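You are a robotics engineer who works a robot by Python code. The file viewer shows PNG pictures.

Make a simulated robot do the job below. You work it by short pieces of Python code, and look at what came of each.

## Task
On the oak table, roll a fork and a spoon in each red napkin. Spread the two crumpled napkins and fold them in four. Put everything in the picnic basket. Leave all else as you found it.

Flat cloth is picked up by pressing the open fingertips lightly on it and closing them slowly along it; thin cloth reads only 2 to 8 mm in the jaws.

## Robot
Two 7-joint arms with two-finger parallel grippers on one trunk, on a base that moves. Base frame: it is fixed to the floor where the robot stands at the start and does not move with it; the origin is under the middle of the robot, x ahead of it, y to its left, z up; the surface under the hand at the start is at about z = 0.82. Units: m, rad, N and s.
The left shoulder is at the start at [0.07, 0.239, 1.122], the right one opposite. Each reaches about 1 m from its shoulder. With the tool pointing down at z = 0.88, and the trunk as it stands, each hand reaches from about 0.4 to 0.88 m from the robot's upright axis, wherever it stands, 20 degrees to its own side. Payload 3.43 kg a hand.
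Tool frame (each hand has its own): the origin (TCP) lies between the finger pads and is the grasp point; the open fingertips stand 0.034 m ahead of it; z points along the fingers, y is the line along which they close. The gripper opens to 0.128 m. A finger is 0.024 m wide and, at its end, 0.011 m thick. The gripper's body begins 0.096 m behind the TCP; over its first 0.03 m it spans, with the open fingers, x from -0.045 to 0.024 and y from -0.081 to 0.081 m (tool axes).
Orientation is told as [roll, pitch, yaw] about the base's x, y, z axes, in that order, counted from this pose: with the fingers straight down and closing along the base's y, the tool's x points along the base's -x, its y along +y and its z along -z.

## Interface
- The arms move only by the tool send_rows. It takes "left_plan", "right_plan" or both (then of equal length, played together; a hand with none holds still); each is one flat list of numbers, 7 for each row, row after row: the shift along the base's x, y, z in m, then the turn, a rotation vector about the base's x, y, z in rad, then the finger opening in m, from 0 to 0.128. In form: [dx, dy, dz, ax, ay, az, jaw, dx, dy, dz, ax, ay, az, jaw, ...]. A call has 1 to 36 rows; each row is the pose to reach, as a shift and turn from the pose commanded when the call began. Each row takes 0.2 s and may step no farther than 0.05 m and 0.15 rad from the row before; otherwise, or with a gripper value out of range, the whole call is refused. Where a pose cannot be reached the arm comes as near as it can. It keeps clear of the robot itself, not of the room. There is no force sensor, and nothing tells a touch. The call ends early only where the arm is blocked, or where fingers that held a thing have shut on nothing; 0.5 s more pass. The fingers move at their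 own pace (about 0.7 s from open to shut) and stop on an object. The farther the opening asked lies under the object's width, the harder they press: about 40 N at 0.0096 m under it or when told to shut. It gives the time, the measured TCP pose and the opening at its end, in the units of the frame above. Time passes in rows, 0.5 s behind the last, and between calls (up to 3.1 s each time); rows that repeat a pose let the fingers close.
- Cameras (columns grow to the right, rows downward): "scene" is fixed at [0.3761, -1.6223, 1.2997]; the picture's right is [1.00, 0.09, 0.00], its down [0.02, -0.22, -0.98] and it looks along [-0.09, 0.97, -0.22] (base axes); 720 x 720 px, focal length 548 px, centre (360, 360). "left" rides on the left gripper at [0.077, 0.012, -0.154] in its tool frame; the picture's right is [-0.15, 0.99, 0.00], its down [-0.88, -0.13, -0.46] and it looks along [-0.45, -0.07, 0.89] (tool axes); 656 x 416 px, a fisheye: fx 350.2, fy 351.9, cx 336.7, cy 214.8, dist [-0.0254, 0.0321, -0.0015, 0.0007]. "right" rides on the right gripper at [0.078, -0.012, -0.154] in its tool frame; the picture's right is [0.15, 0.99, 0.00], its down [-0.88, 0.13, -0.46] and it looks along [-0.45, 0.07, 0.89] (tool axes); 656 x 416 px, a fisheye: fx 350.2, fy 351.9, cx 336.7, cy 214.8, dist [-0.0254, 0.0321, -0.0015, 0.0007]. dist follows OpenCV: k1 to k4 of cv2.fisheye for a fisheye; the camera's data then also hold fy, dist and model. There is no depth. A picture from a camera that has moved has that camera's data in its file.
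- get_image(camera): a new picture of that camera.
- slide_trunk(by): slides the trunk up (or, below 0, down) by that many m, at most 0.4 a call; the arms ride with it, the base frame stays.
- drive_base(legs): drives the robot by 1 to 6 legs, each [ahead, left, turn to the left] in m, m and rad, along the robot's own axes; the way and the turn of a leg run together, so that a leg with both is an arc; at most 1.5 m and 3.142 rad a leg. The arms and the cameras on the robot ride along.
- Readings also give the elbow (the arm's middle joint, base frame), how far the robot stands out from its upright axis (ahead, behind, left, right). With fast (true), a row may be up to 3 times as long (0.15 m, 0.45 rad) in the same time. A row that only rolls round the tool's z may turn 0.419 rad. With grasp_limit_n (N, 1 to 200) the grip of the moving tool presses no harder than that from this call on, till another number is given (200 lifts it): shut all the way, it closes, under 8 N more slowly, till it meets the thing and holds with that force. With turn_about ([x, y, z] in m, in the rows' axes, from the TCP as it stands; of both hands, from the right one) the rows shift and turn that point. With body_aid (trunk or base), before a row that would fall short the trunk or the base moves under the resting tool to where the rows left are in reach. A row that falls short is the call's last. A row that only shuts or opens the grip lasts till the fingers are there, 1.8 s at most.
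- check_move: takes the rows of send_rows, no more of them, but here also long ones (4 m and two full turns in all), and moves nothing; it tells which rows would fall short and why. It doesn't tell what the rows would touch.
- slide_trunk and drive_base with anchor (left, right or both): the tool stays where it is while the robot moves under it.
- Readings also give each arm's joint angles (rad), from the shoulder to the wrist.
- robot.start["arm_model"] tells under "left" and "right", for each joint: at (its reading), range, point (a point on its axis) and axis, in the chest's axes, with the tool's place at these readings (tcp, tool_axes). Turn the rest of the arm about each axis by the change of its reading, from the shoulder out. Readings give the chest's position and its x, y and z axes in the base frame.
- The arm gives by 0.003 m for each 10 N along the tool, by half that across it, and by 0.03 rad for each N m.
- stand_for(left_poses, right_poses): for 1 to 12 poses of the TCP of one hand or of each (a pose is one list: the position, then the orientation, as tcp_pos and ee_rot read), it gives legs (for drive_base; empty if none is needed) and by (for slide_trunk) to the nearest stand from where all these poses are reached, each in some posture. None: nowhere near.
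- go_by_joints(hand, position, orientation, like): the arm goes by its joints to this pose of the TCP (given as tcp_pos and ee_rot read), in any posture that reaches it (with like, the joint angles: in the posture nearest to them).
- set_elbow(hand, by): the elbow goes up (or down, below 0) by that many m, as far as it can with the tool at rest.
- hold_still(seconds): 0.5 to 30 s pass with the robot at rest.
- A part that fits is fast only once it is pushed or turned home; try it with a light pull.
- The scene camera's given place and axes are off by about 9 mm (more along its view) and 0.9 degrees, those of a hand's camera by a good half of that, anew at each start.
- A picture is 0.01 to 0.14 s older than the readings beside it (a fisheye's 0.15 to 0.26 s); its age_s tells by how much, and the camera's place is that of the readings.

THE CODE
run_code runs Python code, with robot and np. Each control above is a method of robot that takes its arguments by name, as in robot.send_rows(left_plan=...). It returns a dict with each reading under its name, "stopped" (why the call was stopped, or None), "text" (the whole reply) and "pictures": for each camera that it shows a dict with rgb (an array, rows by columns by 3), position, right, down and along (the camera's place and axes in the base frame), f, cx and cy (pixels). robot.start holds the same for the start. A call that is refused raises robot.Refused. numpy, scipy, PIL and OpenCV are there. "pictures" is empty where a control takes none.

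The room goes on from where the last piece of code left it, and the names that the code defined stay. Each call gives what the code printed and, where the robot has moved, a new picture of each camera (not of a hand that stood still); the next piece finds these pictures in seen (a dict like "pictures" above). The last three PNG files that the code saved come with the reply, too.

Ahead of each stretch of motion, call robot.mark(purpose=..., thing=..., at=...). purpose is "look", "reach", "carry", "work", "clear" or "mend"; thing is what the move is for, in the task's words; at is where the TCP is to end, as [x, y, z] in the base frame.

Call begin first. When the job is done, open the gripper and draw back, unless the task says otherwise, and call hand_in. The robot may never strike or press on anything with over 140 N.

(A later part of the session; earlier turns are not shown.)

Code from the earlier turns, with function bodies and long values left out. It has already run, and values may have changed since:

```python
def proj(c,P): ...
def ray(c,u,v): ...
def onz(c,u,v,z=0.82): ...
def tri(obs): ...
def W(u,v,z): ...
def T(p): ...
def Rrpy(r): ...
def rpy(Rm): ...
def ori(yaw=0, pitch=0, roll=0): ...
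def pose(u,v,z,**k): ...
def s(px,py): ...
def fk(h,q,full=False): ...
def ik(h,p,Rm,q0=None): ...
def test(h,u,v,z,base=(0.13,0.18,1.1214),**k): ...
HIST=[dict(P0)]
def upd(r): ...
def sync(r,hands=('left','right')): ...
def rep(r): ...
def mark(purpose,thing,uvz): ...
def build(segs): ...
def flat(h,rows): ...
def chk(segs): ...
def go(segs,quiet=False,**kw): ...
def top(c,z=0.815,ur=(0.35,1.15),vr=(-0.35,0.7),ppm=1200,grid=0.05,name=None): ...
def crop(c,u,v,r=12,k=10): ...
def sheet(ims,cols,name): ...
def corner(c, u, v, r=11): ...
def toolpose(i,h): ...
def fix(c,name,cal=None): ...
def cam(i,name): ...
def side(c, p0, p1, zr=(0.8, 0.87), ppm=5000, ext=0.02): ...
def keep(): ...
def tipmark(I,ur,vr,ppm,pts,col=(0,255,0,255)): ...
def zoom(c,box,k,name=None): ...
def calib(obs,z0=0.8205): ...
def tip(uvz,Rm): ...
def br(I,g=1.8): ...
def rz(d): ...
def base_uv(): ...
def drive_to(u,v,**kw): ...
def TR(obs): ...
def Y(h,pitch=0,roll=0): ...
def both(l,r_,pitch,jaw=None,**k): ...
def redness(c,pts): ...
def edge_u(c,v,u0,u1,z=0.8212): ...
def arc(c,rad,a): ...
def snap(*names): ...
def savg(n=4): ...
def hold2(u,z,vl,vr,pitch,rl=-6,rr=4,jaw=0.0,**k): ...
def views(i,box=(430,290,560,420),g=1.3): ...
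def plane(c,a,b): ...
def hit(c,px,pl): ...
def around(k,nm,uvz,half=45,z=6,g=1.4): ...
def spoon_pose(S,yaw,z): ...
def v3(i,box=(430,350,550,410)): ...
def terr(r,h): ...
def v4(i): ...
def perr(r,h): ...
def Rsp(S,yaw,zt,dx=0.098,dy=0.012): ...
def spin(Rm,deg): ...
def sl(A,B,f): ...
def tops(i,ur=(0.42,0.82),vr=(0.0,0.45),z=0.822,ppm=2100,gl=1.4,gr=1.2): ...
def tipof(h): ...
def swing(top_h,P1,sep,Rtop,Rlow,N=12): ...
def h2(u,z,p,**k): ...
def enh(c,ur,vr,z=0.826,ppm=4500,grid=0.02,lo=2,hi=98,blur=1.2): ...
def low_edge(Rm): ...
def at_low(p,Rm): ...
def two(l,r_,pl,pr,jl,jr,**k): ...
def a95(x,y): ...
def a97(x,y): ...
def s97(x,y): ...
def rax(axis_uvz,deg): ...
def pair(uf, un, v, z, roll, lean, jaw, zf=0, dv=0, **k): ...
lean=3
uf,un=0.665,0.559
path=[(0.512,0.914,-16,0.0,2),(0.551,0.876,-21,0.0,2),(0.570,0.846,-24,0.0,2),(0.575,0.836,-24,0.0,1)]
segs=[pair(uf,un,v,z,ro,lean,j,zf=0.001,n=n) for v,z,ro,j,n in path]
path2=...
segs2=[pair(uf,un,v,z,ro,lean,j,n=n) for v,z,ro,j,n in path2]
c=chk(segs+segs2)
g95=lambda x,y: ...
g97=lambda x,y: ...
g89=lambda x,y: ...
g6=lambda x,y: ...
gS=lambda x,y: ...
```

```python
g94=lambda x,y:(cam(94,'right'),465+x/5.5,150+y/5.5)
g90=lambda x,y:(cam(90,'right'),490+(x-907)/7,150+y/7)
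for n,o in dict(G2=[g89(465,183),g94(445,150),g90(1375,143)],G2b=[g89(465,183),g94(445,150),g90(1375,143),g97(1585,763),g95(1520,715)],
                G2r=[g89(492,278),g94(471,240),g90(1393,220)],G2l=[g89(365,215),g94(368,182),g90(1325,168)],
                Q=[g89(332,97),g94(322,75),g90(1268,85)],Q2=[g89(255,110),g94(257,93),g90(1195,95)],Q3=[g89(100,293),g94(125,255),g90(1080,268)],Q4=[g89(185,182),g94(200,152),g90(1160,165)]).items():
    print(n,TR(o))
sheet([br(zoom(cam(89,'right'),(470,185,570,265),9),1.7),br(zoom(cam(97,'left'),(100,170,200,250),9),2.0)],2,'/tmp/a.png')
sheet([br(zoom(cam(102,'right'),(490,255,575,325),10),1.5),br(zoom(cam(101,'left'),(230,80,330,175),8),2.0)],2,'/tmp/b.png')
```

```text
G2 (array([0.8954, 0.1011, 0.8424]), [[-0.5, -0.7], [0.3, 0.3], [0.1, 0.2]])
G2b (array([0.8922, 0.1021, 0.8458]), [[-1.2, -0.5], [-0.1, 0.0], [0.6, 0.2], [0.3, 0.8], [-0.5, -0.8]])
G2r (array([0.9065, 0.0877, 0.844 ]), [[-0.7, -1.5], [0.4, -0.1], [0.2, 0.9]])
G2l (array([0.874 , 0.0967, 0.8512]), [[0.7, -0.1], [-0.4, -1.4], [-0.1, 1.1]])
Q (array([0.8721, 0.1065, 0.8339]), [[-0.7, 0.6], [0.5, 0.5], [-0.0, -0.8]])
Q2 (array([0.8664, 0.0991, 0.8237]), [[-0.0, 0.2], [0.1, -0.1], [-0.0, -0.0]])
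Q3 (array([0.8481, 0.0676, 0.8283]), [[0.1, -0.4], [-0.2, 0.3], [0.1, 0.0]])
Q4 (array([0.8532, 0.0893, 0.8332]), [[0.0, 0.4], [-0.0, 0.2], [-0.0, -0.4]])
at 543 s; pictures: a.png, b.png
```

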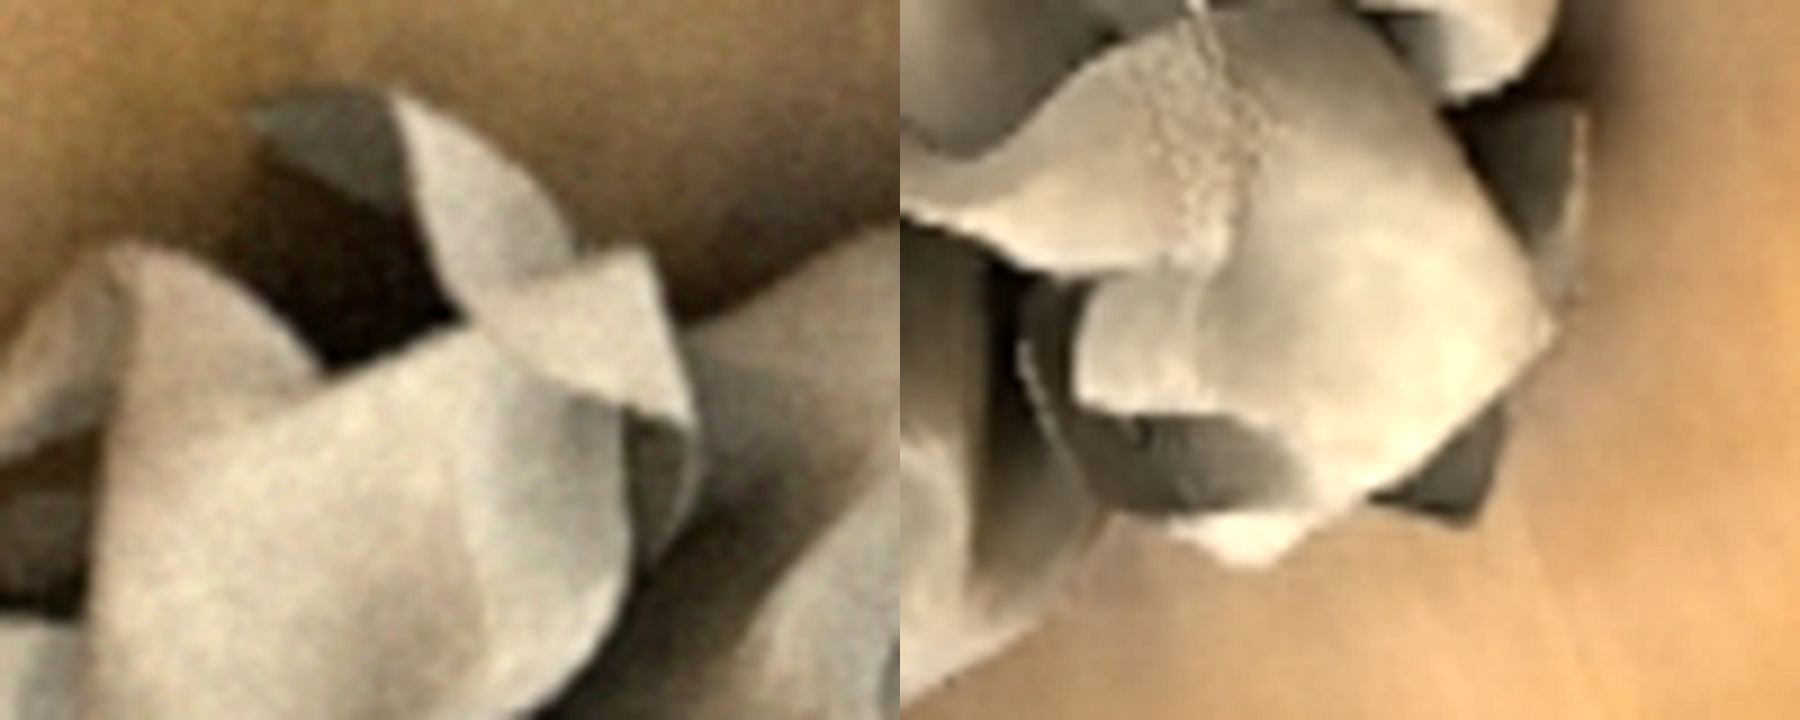

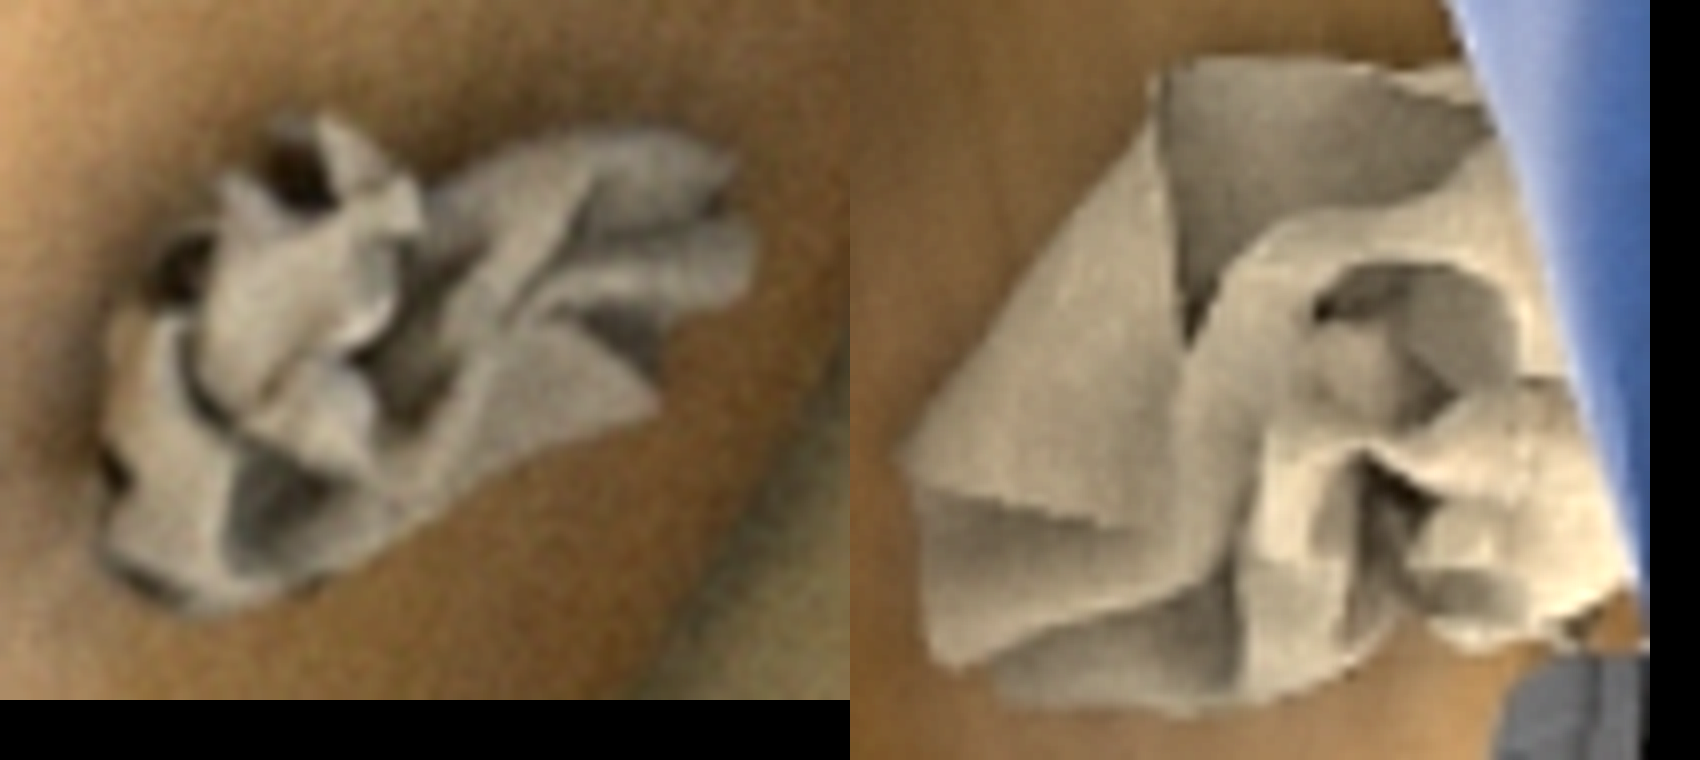

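```python
mark('reach','corner of the crumpled grey napkin',(0.96,0.06,0.87))
r=drive_to(0.15,0.24)
# closing axis across the edge, hand leaning back from the sill and a little toward the basket
eG=np.array([0.93,-0.368,0]); nG=np.array([0.368,0.93,0])
RG=rax(nG,-16)@rax(eG,-24)@ori(yaw=-21.6)
print(np.round(T(RG[:,2]),2),np.round(T(RG[:,1]),2),np.round(T(RG[:,0]),2))
PG=np.array([0.954,0.066,0.846])+0.016*eG-0.006*nG
zG=T(RG[:,2])
segs=[dict(left=((0.72,0.52,0.97),ori(yaw=140),0.03),right=((0.68,0.24,0.97),ori(yaw=-8,pitch=-6,roll=-6),0.035)),
      dict(left=((0.68,0.50,1.0),Y('left'),0.03),right=(tip(PG-0.075*zG,RG),RG,0.03))]
c=chk(segs+[dict(right=(tip(PG+0.012*zG,RG),RG,0.03))])
if 'every row' in c['text']: r=go(segs)
snap('left','right','scene'); i=keep(); print(i)
v3(i,(520,290,680,440))
```

```text
t 545.5 stopped: None
left uvz [0.7358 0.4081 0.9334] err mm [0. 0. 0.] rot err [0. 0. 0.] jaw 0.0409 q [ 1.76  0.54 -2.05  1.79 -1.44  1.19  1.16]
right uvz [0.6268 0.4091 0.9339] err mm [0. 0. 0.] rot err [0. 0. 0.] jaw 0.0409 q [ 1.64 -0.1  -1.83  1.68 -1.59  1.31 -1.34]
base (array([0.15328825, 0.24597125]), -0.121)
[ 0.08 -0.47 -0.88] [ 0.44  0.81 -0.39] [-0.89  0.35 -0.28]
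14 rows: every row is in reach
t 548.7 stopped: None
left uvz [0.6789 0.5008 1.0001] err mm [-1.1  0.8  0.1] rot err [-0.005 -0.003  0.002] jaw 0.029 q [ 1.89  0.84 -2.    2.07 -1.48  1.3  -0.41]
right uvz [0.9583 0.1061 0.9419] err mm [0.8 0.3 0.2] rot err [-0.001  0.003 -0.002] jaw 0.029 q [ 1.58 -0.02 -2.05  0.65 -1.62  1.53 -2.  ]
113
at 549 s; pictures: scene, right, left, a.png, e.png
```

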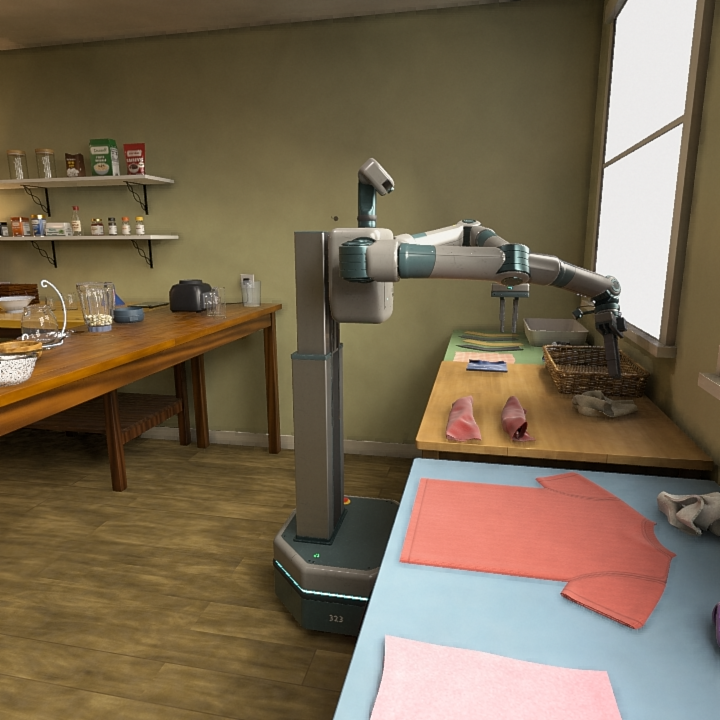

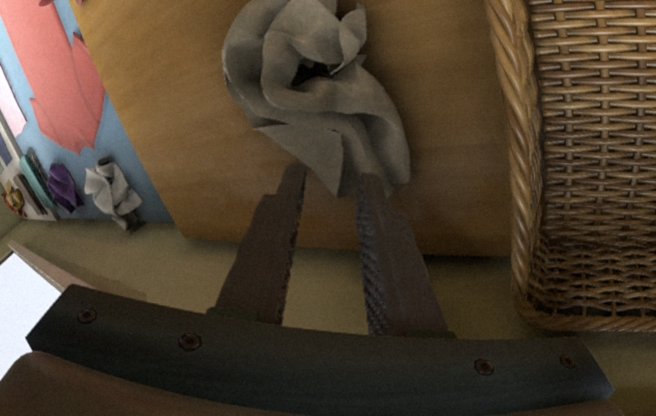

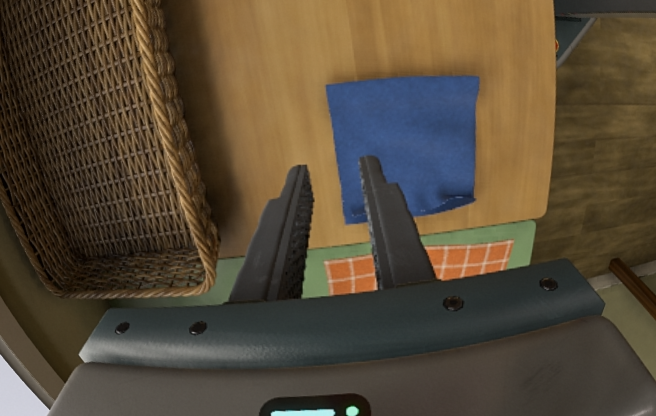

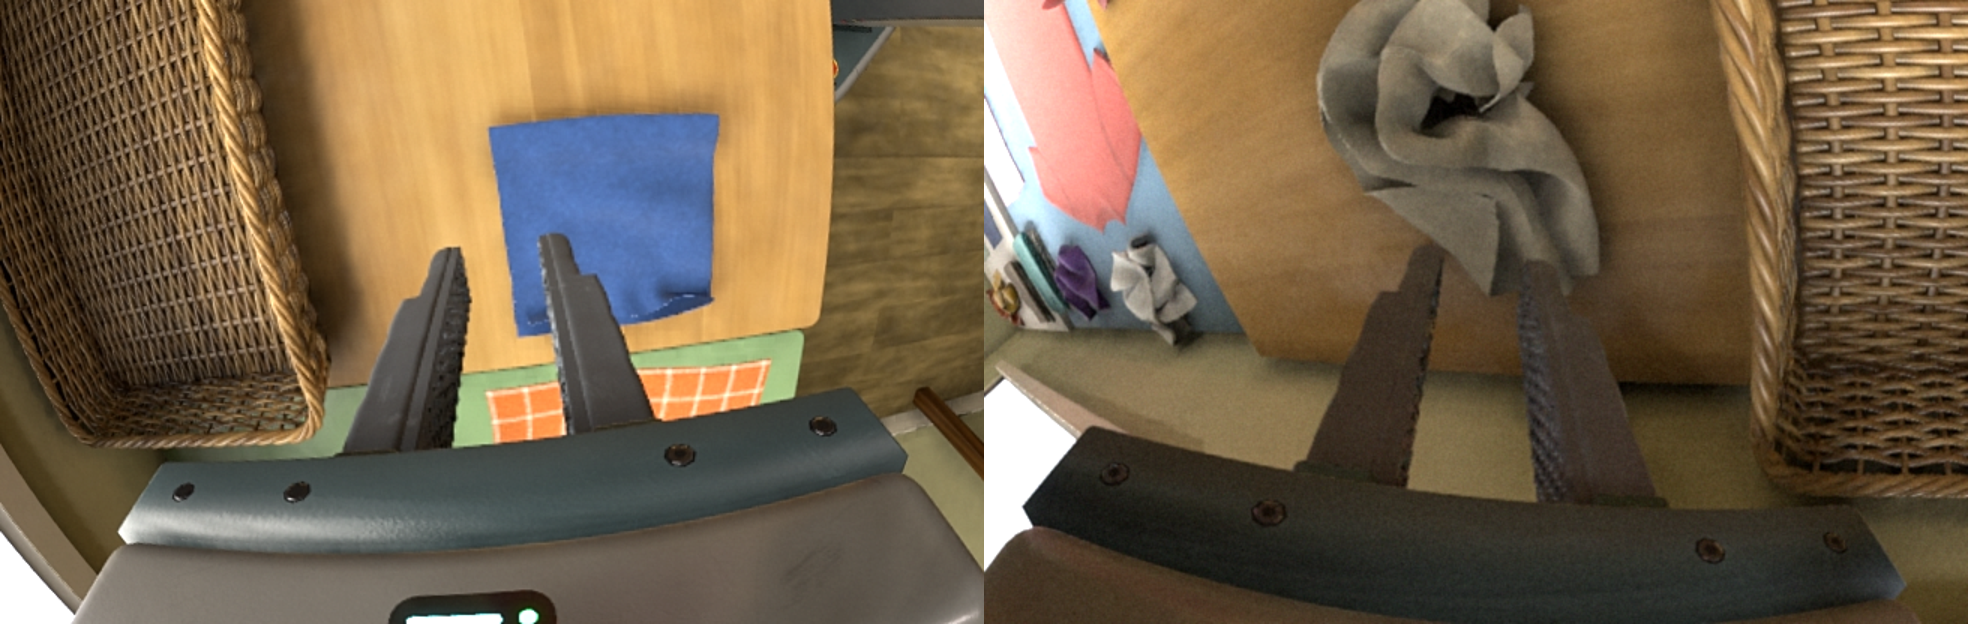

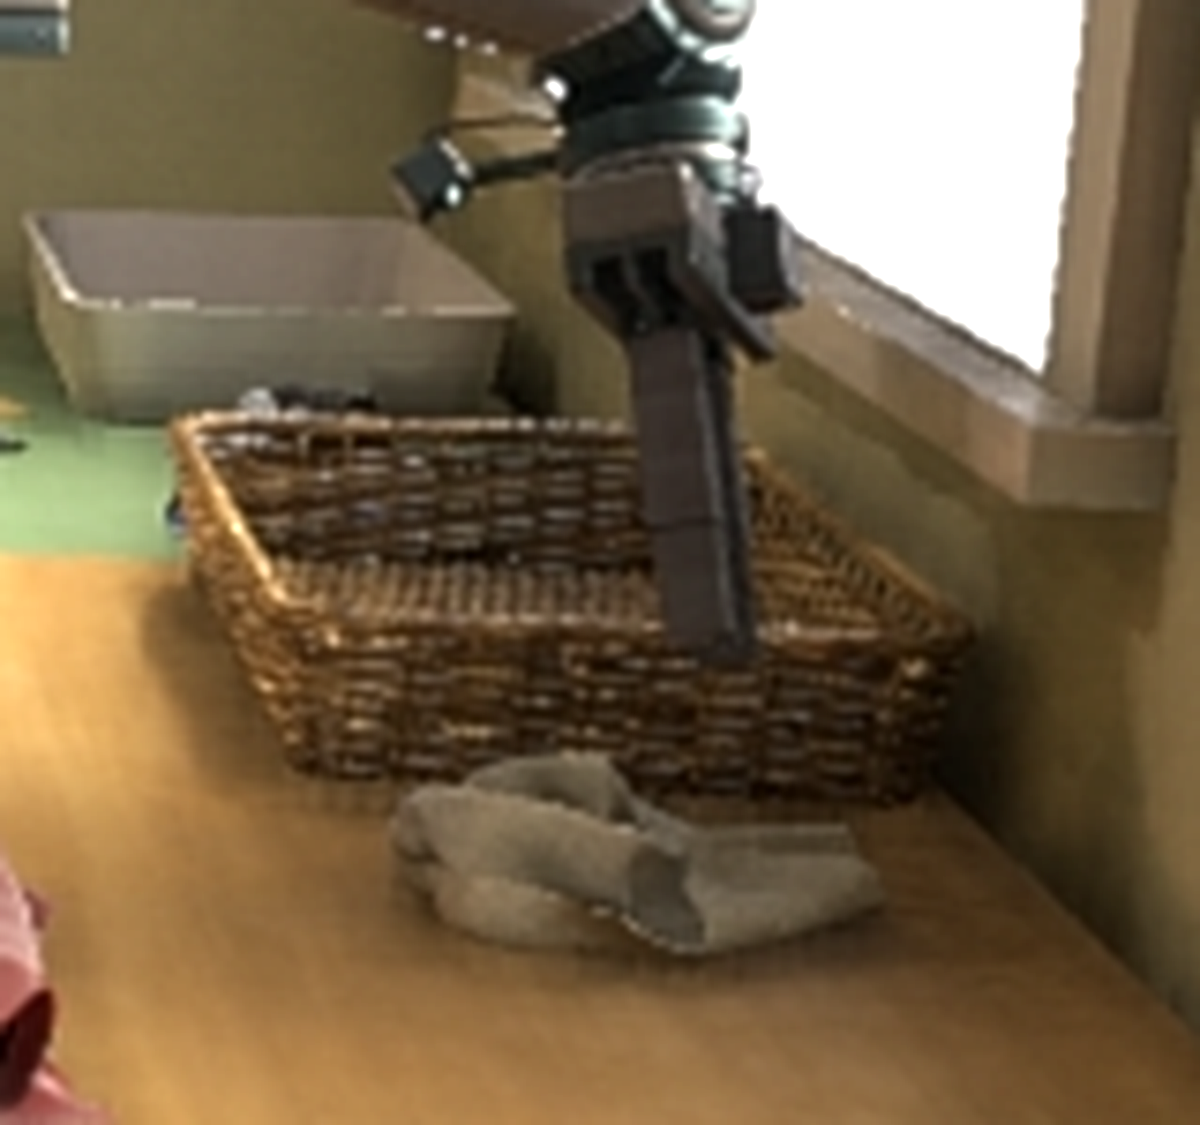

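```python
br(zoom(cam(113,'right'),(230,70,430,220),6.5),2.6).save('/tmp/a.png')
g113=lambda x,y:(cam(113,'right'),(x-984)/1.5,y/1.5)
for n,o in dict(G1=[g97(1245,666),g89(636,414),g113(1497,198)],tip=[g97(1002,612),g89(775,527),g113(1490,293)],loop=[g97(1168,170),g113(1365,192)],t3=[g97(1180,853),g113(1597,273)]).items():
    print(n,TR(o))
```

```text
G1 (array([0.9549, 0.0663, 0.8447]), [[0.6, -0.9], [1.4, -0.6], [-0.8, -0.1]])
tip (array([1.0109, 0.0428, 0.8437]), [[0.2, 0.2], [-0.4, 0.2], [0.1, 0.5]])
loop (array([ 0.9408, -0.0217,  0.836 ]), [[-1.1, 0.0], [0.3, -1.2]])
t3 (array([1.0052, 0.1042, 0.8335]), [[-0.9, 0.2], [0.4, -1.3]])
at 549 s; pictures: a.png
```

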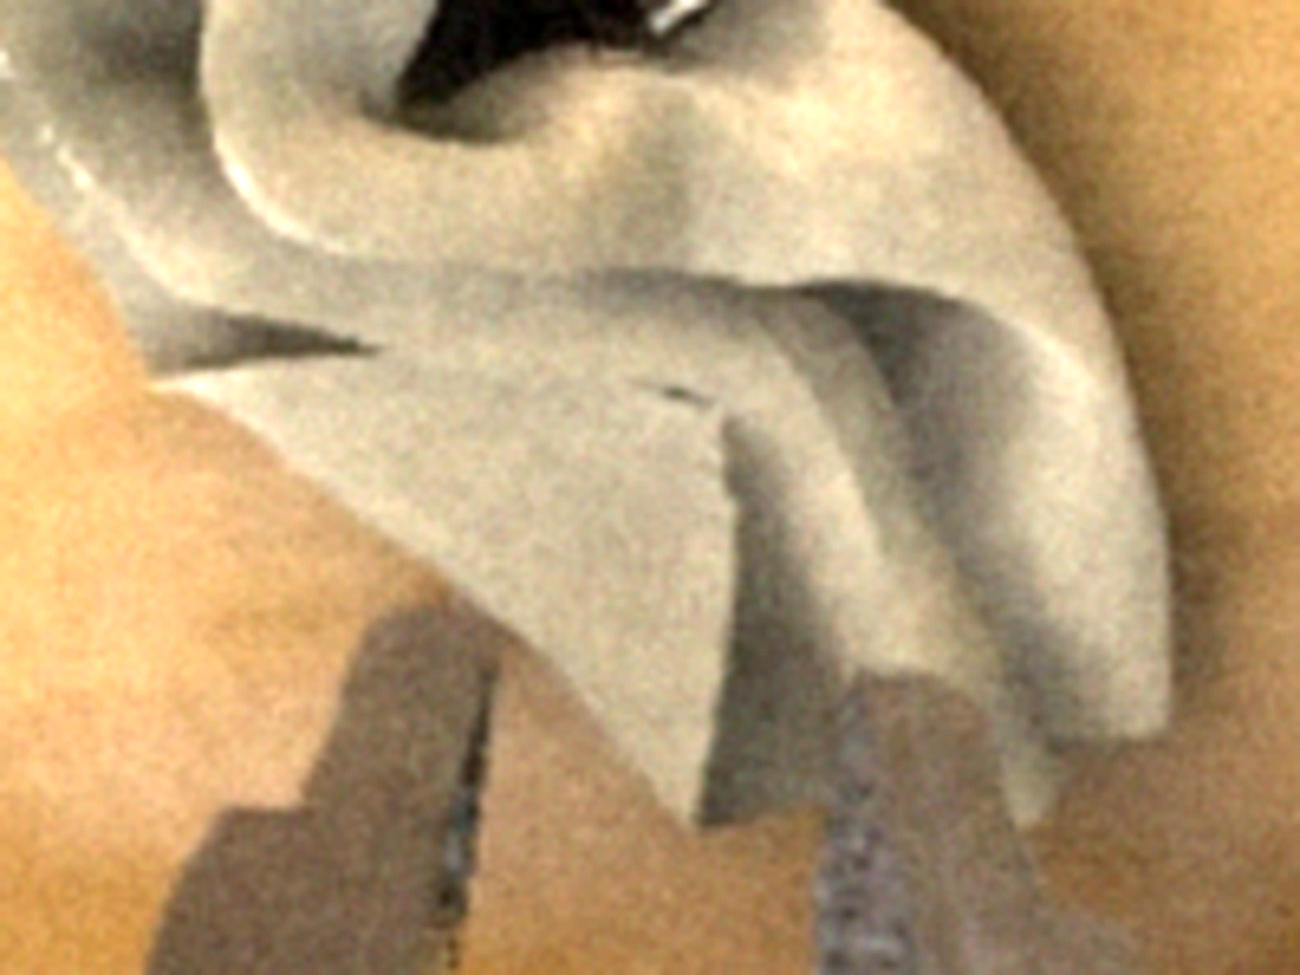

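```python
RG=rax(nG,-8)@rax(eG,9)@ori(yaw=-21.6); yG=T(RG[:,1]); zG=T(RG[:,2]); print(np.round(yG,2),np.round(zG,2))
I0=np.array([0.955,0.066,0.8255])+0.021*eG-0.026*nG
def G(dz,j,n): return dict(right=(tip(I0+[0,0,dz]+yG*j/2,RG),RG,j),n=n)
segs=[G(0.045,0.031,4),G(0.012,0.031,2),G(0,0.031,2),G(0.0005,0.013,4),G(0.004,0.0,4),G(0.004,0.0,1)]
c=chk(segs)
if 'every row' in c['text']:
    r=go(segs,grasp_limit_n=25)
    if r['right_grip_width']>0.001:
        mark('work','spread the grey napkin: lift it by a corner',(0.93,0.04,0.94))
        r=go([dict(right=(tip((0.955,0.035,0.86),RG),RG,0.0),n=2),dict(right=(tip((0.945,0.03,0.905),RG),RG,0.0),n=2)])
snap('left','right','scene'); i=keep(); print(i)
v3(i,(540,330,670,430))
```

```text
[0.34 0.93 0.15] [ 0.19  0.09 -0.98]
18 rows: every row is in reach
t 553.7 stopped: None
left uvz [0.6792 0.5008 1.0001] err mm [-0.8  0.8  0.1] rot err [-0.005 -0.003  0.004] jaw 0.029 q [ 1.89  0.84 -2.    2.07 -1.48  1.3  -0.41]
right uvz [0.9585 0.0314 0.8628] err mm [-0.2  0.6  0. ] rot err [-0.005  0.001 -0.   ] jaw 0.0017 q [ 1.48  0.43 -1.85  1.02 -1.5   1.05 -2.17]
t 555.0 stopped: None
left uvz [0.6791 0.5006 1.0002] err mm [-0.9  0.6  0.2] rot err [-0.005 -0.003  0.004] jaw 0.029 q [ 1.89  0.84 -2.    2.07 -1.48  1.3  -0.41]
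right uvz [0.9378 0.0278 0.9388] err mm [-0.9  1.   0.5] rot err [-0.005  0.001  0.001] jaw 0.0017 q [ 1.6   0.52 -1.84  1.21 -1.51  1.14 -2.08]
114
at 555 s; pictures: scene, right, a.png, e.png
```

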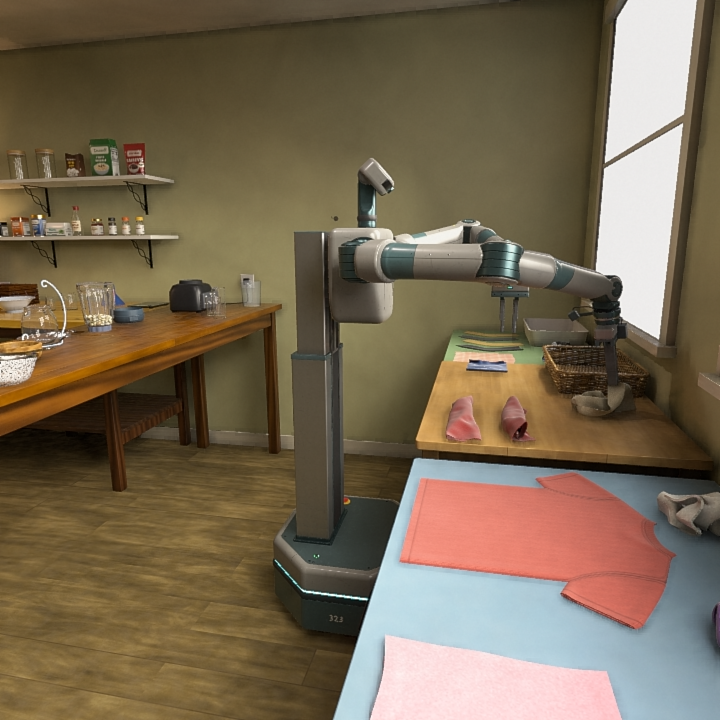

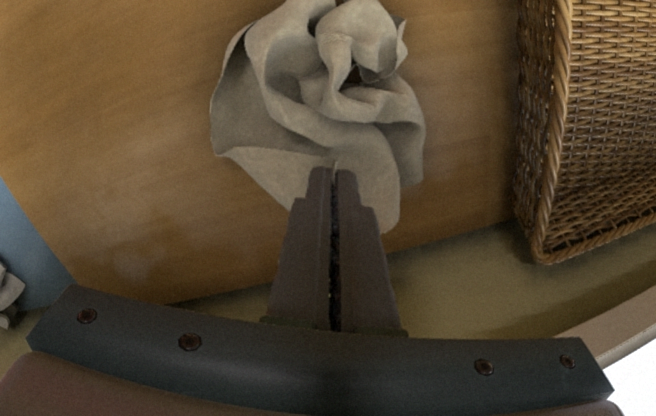

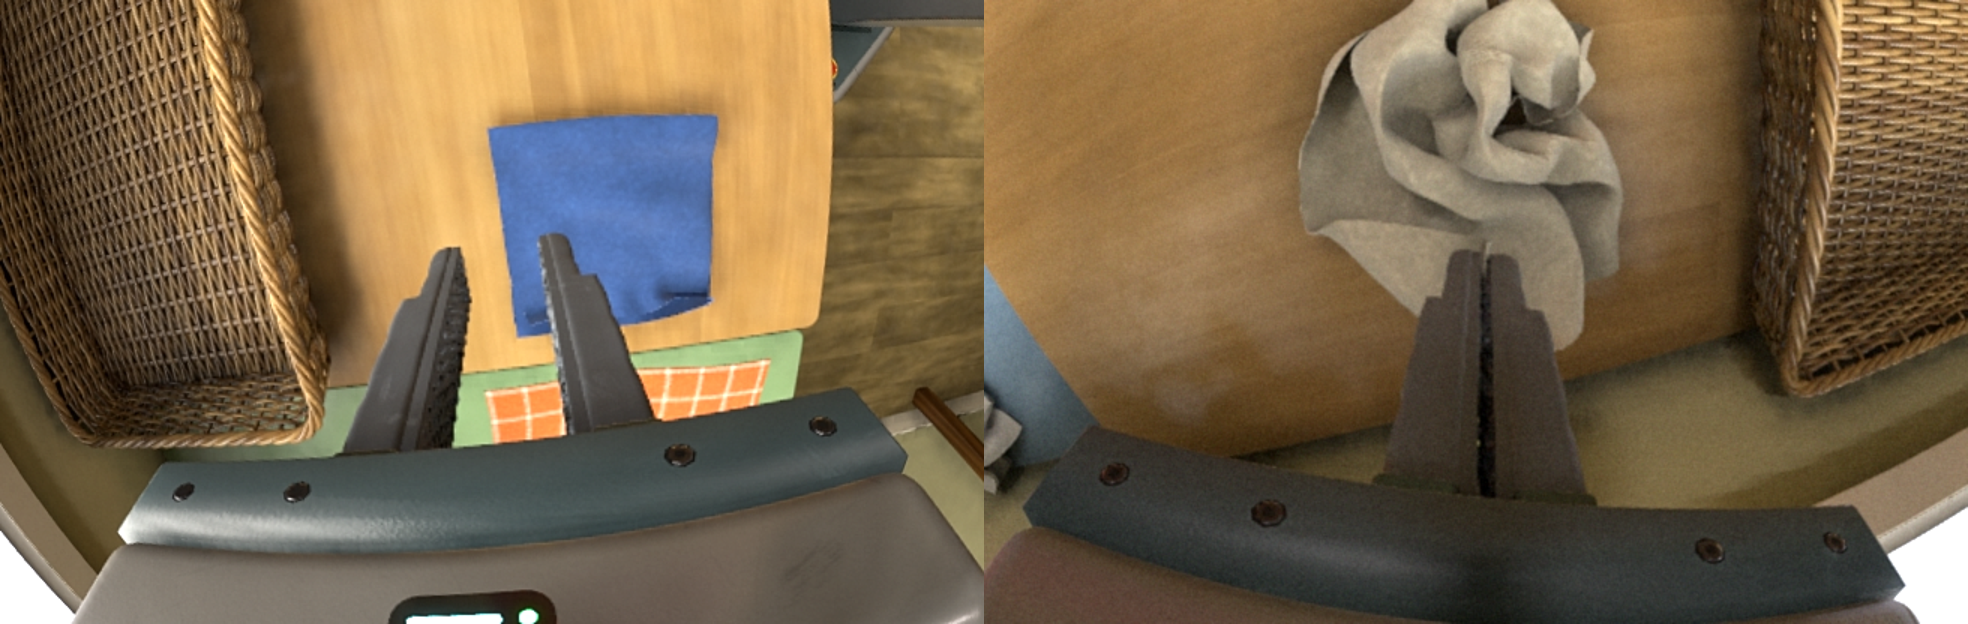

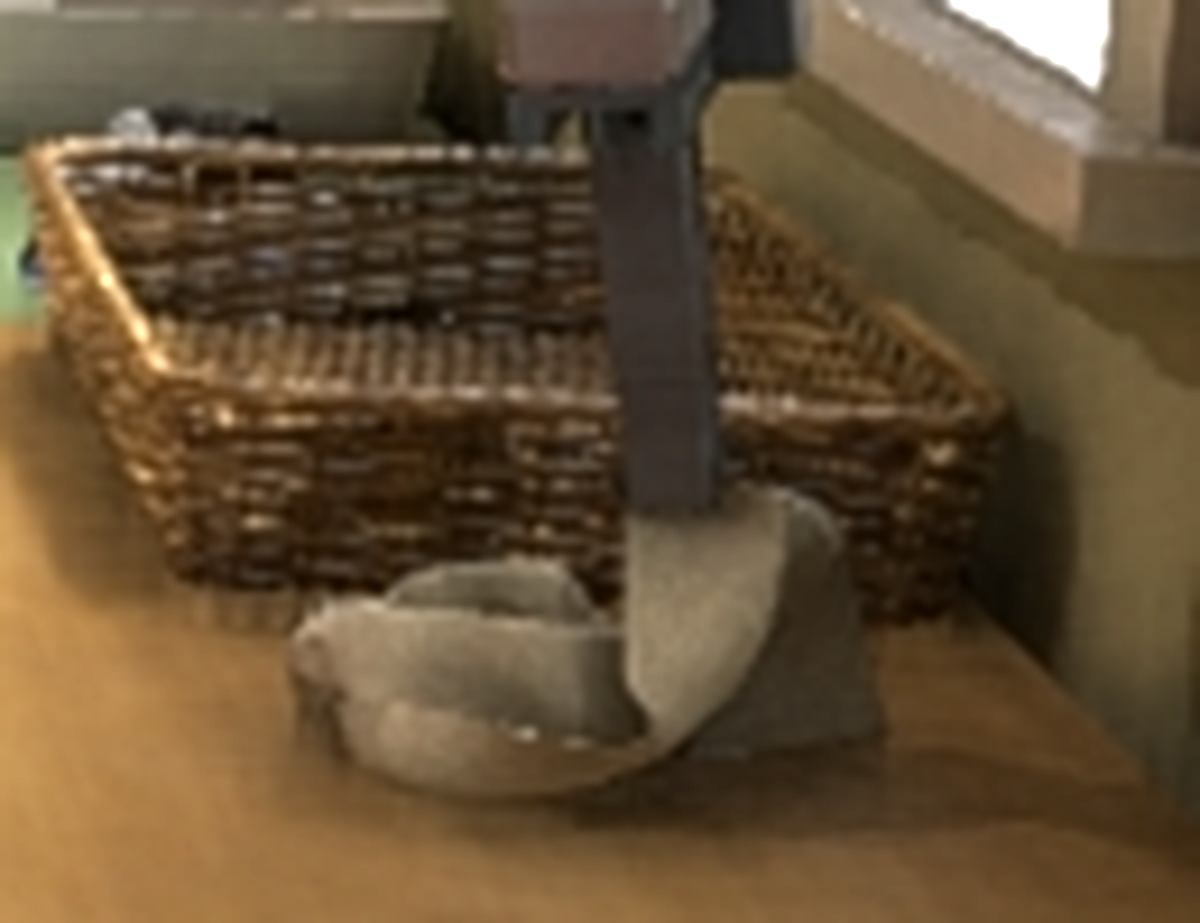

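```python
mark('work','spread the grey napkin: hang it from one corner',(0.70,0.11,1.29))
R1=ori(yaw=-30,pitch=-8); R2=ori(yaw=-45,pitch=-5); RLs=Y('left',0,-72)
segs=[dict(right=(tip((0.915,0.035,1.03),R1),R1,0.0),left=(tip((0.69,0.46,0.975),Y('left',0,-25)),Y('left',0,-25),0.03),n=4),
      dict(right=(tip((0.85,0.06,1.17),R1),R1,0.0),left=(tip((0.695,0.40,0.99),Y('left',0,-50)),Y('left',0,-50),0.03),n=4),
      dict(right=(tip((0.77,0.09,1.245),R2),R2,0.0),left=(tip((0.70,0.35,1.0),Y('left',0,-65)),Y('left',0,-65),0.03),n=3),
      dict(right=(tip((0.70,0.11,1.26),R2),R2,0.0),left=(tip((0.70,0.32,1.0),RLs),RLs,0.03),n=3)]
c=chk(segs)
if 'every row' in c['text']: r=go(segs)
snap('left','right','scene'); i=keep(); print(i)
v3(i,(430,240,620,420))
```

```text
14 rows: every row is in reach
t 558.3 stopped: None
left uvz [0.6998 0.3529 1.0104] err mm [-0.2  0.5 -0.1] rot err [-0.    -0.003  0.003] jaw 0.029 q [ 1.2   0.97 -1.5   1.88 -0.58  0.65 -1.42]
right uvz [0.6967 0.1102 1.2943] err mm [-0.3  0.2  0.4] rot err [-0.002 -0.003 -0.001] jaw 0.0017 q [ 2.25  0.56 -1.72  1.76 -1.06  1.65 -1.16]
115
at 559 s; pictures: scene, right, left, a.png, e.png
```

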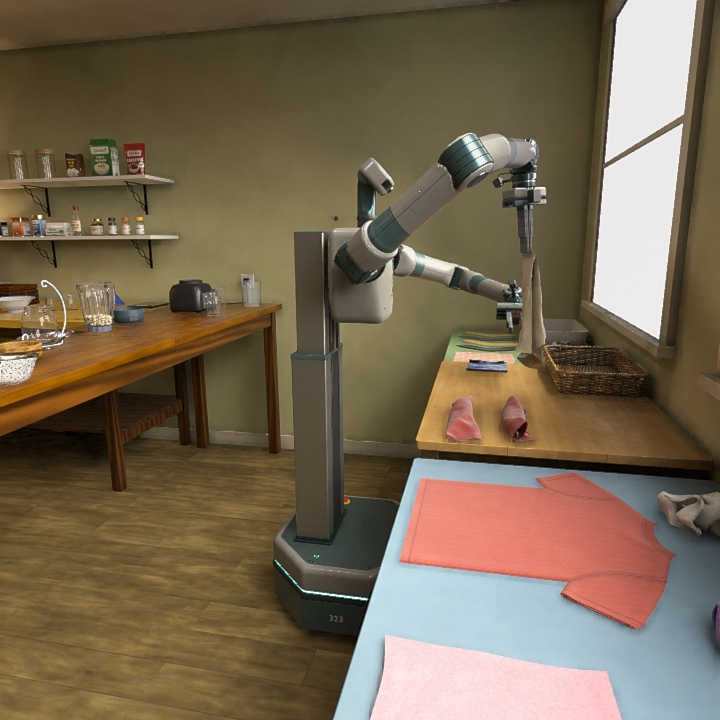

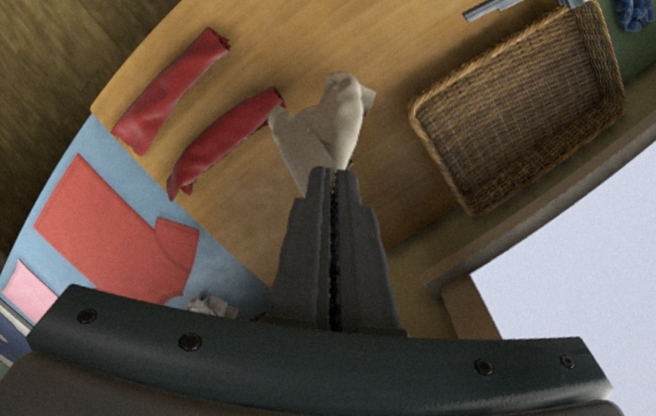

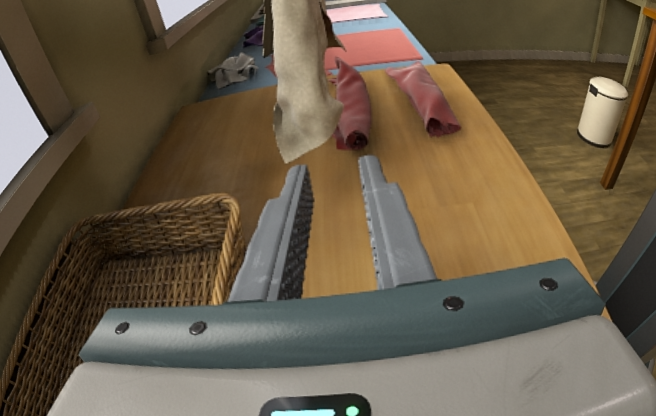

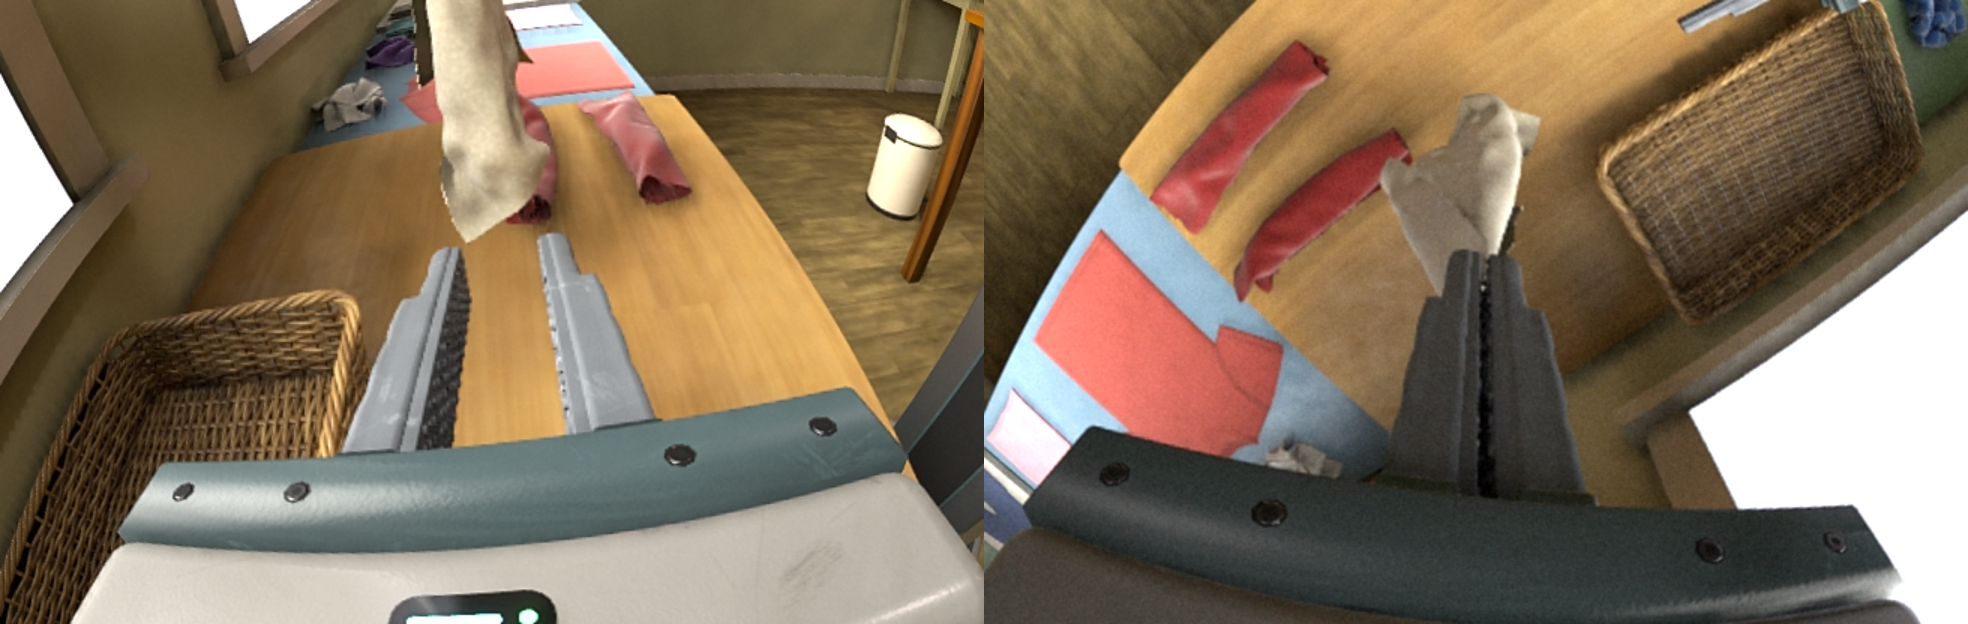

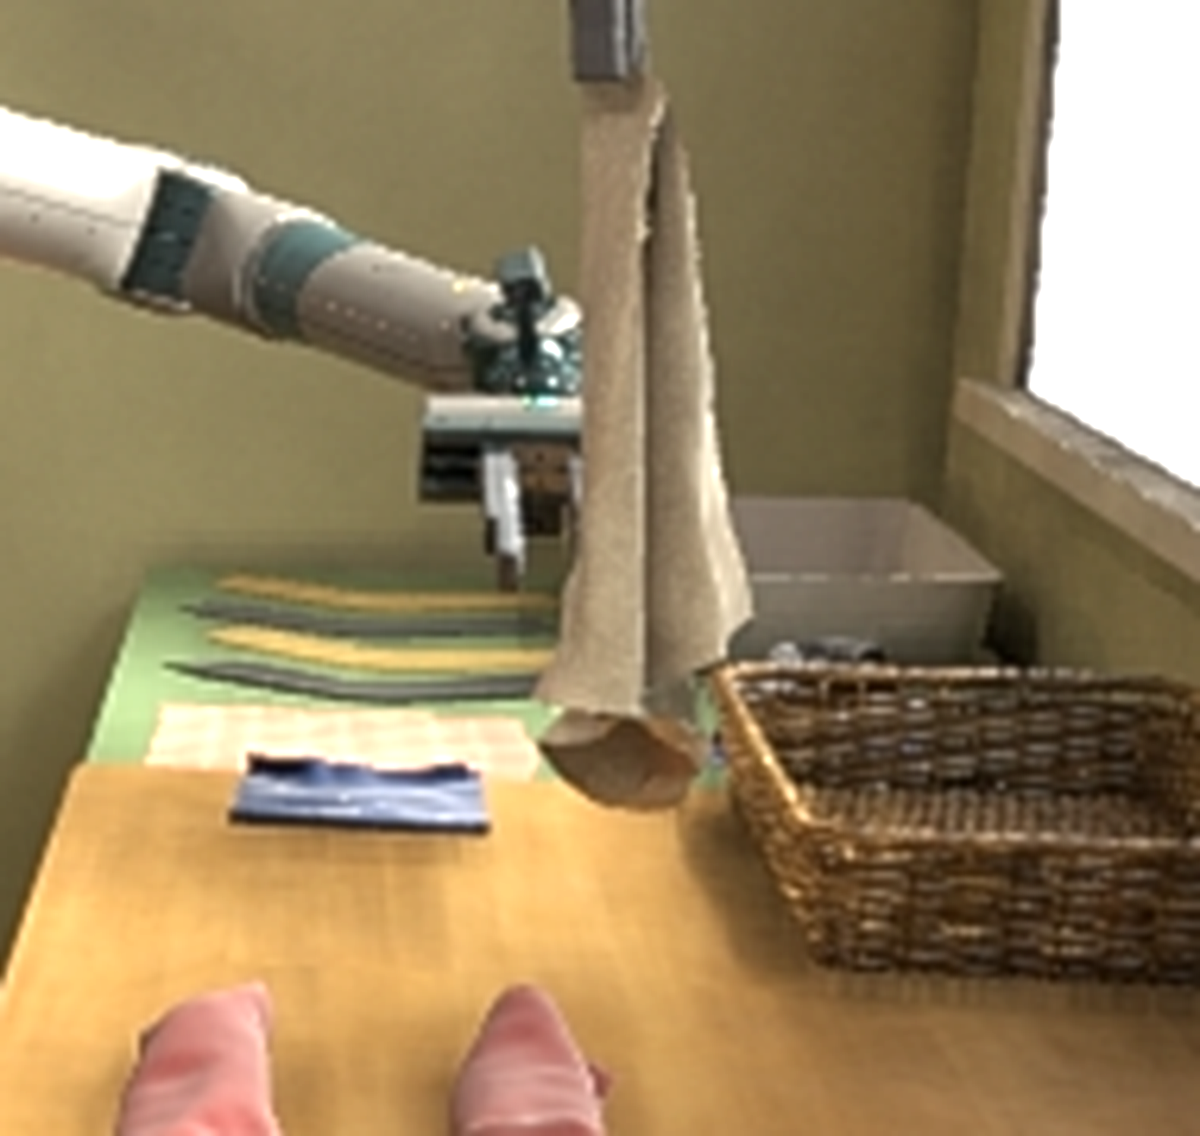

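```python
sheet([br(zoom(cam(115,'left'),(250,0,390,170),5),1.3),br(zoom(cam(115,'right'),(250,55,390,225),5),1.7)],2,'/tmp/a.png')
br(zoom(cam(115,'scene'),(500,310,565,380),14),1.3).save('/tmp/e.png')
s115=lambda x,y:(cam(115,'scene'),430+x/6.316,240+y/6.316)
l115=lambda x,y:(cam(115,'left'),x/1.5,y/1.5)
r115=lambda x,y:(cam(115,'right'),(x-984)/1.5,y/1.5)
print('H',TR([s115(533,698),l115(533,62),r115(1382,175)]))
print('low',TR([l115(466,242),r115(1539,117)]))
```

```text
H (array([0.6729, 0.0342, 0.9919]), [[-0.5, -0.4], [-5.7, 0.9], [-3.0, -3.6]])
low (array([0.7372, 0.1742, 0.9108]), [[-1.0, -0.0], [-0.4, -0.6]])
at 559 s; pictures: a.png, e.png
```

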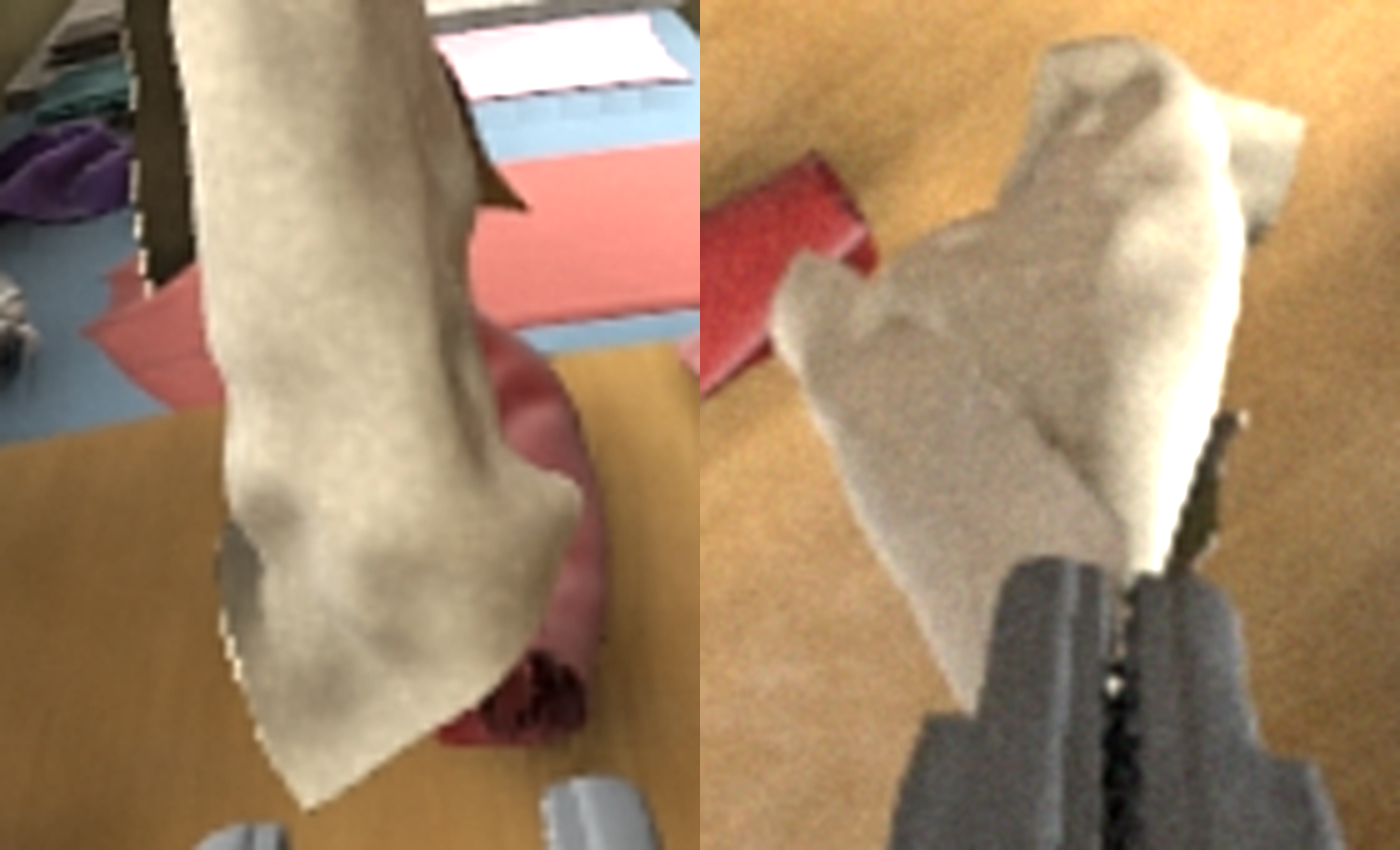

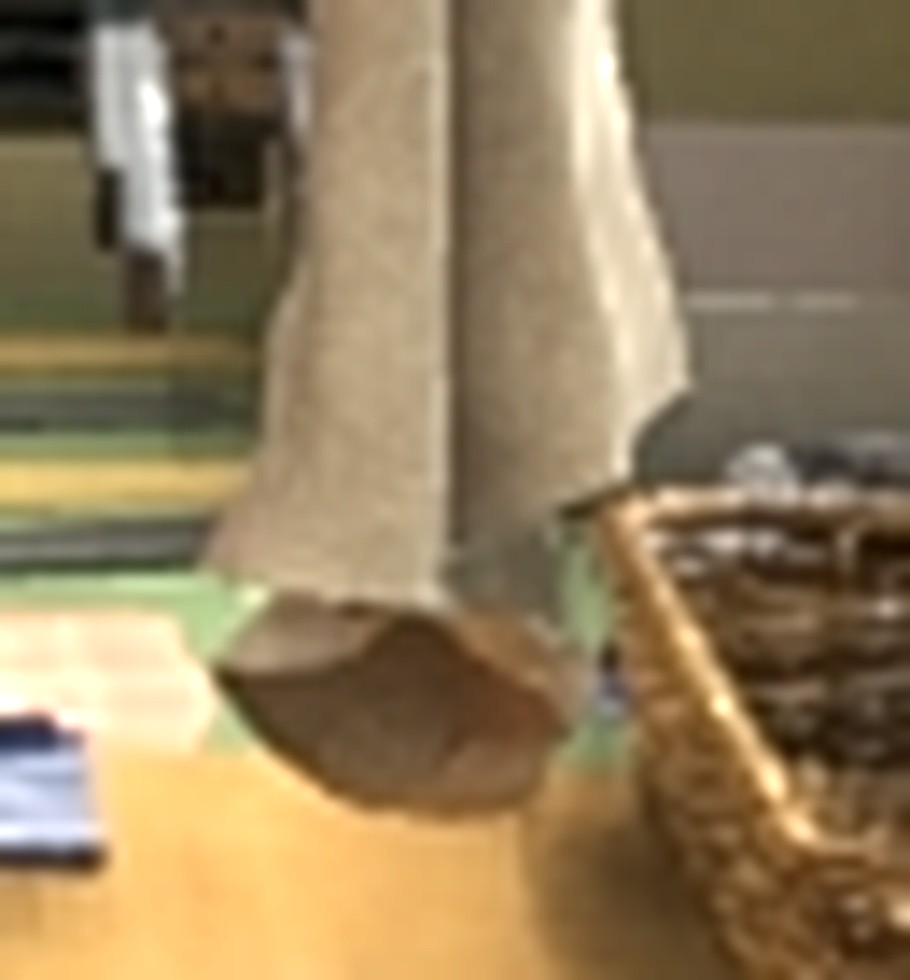

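```python
zl=lambda x,y:(cam(115,'left'),250+x/5,y/5)
zr=lambda x,y:(cam(115,'right'),250+(x-700)/5,55+y/5)
zs=lambda x,y:(cam(115,'scene'),500+x/14,310+y/14)
P0=tipof('right')
for n,o in dict(H1=[zl(528,208),zr(800,255),zs(205,570)],H2=[zl(528,208),zr(772,320),zs(205,570)],H3=[zl(528,208),zs(205,570)],
                K1=[zl(150,295),zr(1245,415),zs(690,390)],K2=[zl(150,295),zr(1245,415),zs(560,515)],K3=[zl(150,295),zr(1245,415)],
                M=[zl(582,490),zr(1045,50),zs(215,668)],M2=[zl(582,490),zs(215,668)],N=[zr(975,712),zs(440,600)]).items():
    t=TR(o); print(n,t,round(np.linalg.norm(t[0]-P0),3))
```

```text
H1 (array([0.6712, 0.046 , 0.9914]), [[-3.9, 3.4], [-1.6, 0.3], [-1.6, -1.3]]) 0.278
H2 (array([0.6735, 0.0315, 0.9914]), [[-6.6, 0.5], [-3.2, -4.4], [-0.5, -0.3]]) 0.281
H3 (array([0.6699, 0.0308, 0.9908]), [[-3.8, 0.4], [-1.8, -0.1]]) 0.282
K1 (array([0.7665, 0.1136, 1.0143]), [[-13.0, -0.4], [-3.2, -2.1], [-3.4, 0.7]]) 0.255
K2 (array([0.7596, 0.1099, 1.0016]), [[-4.0, 7.5], [-9.6, -7.5], [3.3, -3.8]]) 0.265
K3 (array([0.7614, 0.1149, 1.014 ]), [[-8.6, -0.7], [-4.7, -5.8]]) 0.254
M (array([0.6742, 0.1266, 0.9516]), [[-7.3, 1.8], [0.1, 1.1], [-3.3, -0.5]]) 0.31
M2 (array([0.6746, 0.1234, 0.9513]), [[-7.9, 0.8], [-3.1, -0.2]]) 0.31
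N (array([0.7561, 0.0107, 1.0055]), [[-16.8, -24.5], [14.2, -4.8]]) 0.279
at 559 s; pictures: none, as the robot has not moved
```

```python
snap('left','right','scene'); i=keep(); print(i)
sheet([br(zoom(cam(i,'left'),(250,0,390,170),5),1.3),br(zoom(cam(i,'right'),(250,55,390,225),5),1.7)],2,'/tmp/a.png')
br(zoom(cam(i,'scene'),(500,310,565,380),14),1.3).save('/tmp/e.png')
```

```text
116
at 562 s; pictures: a.png, e.png
```

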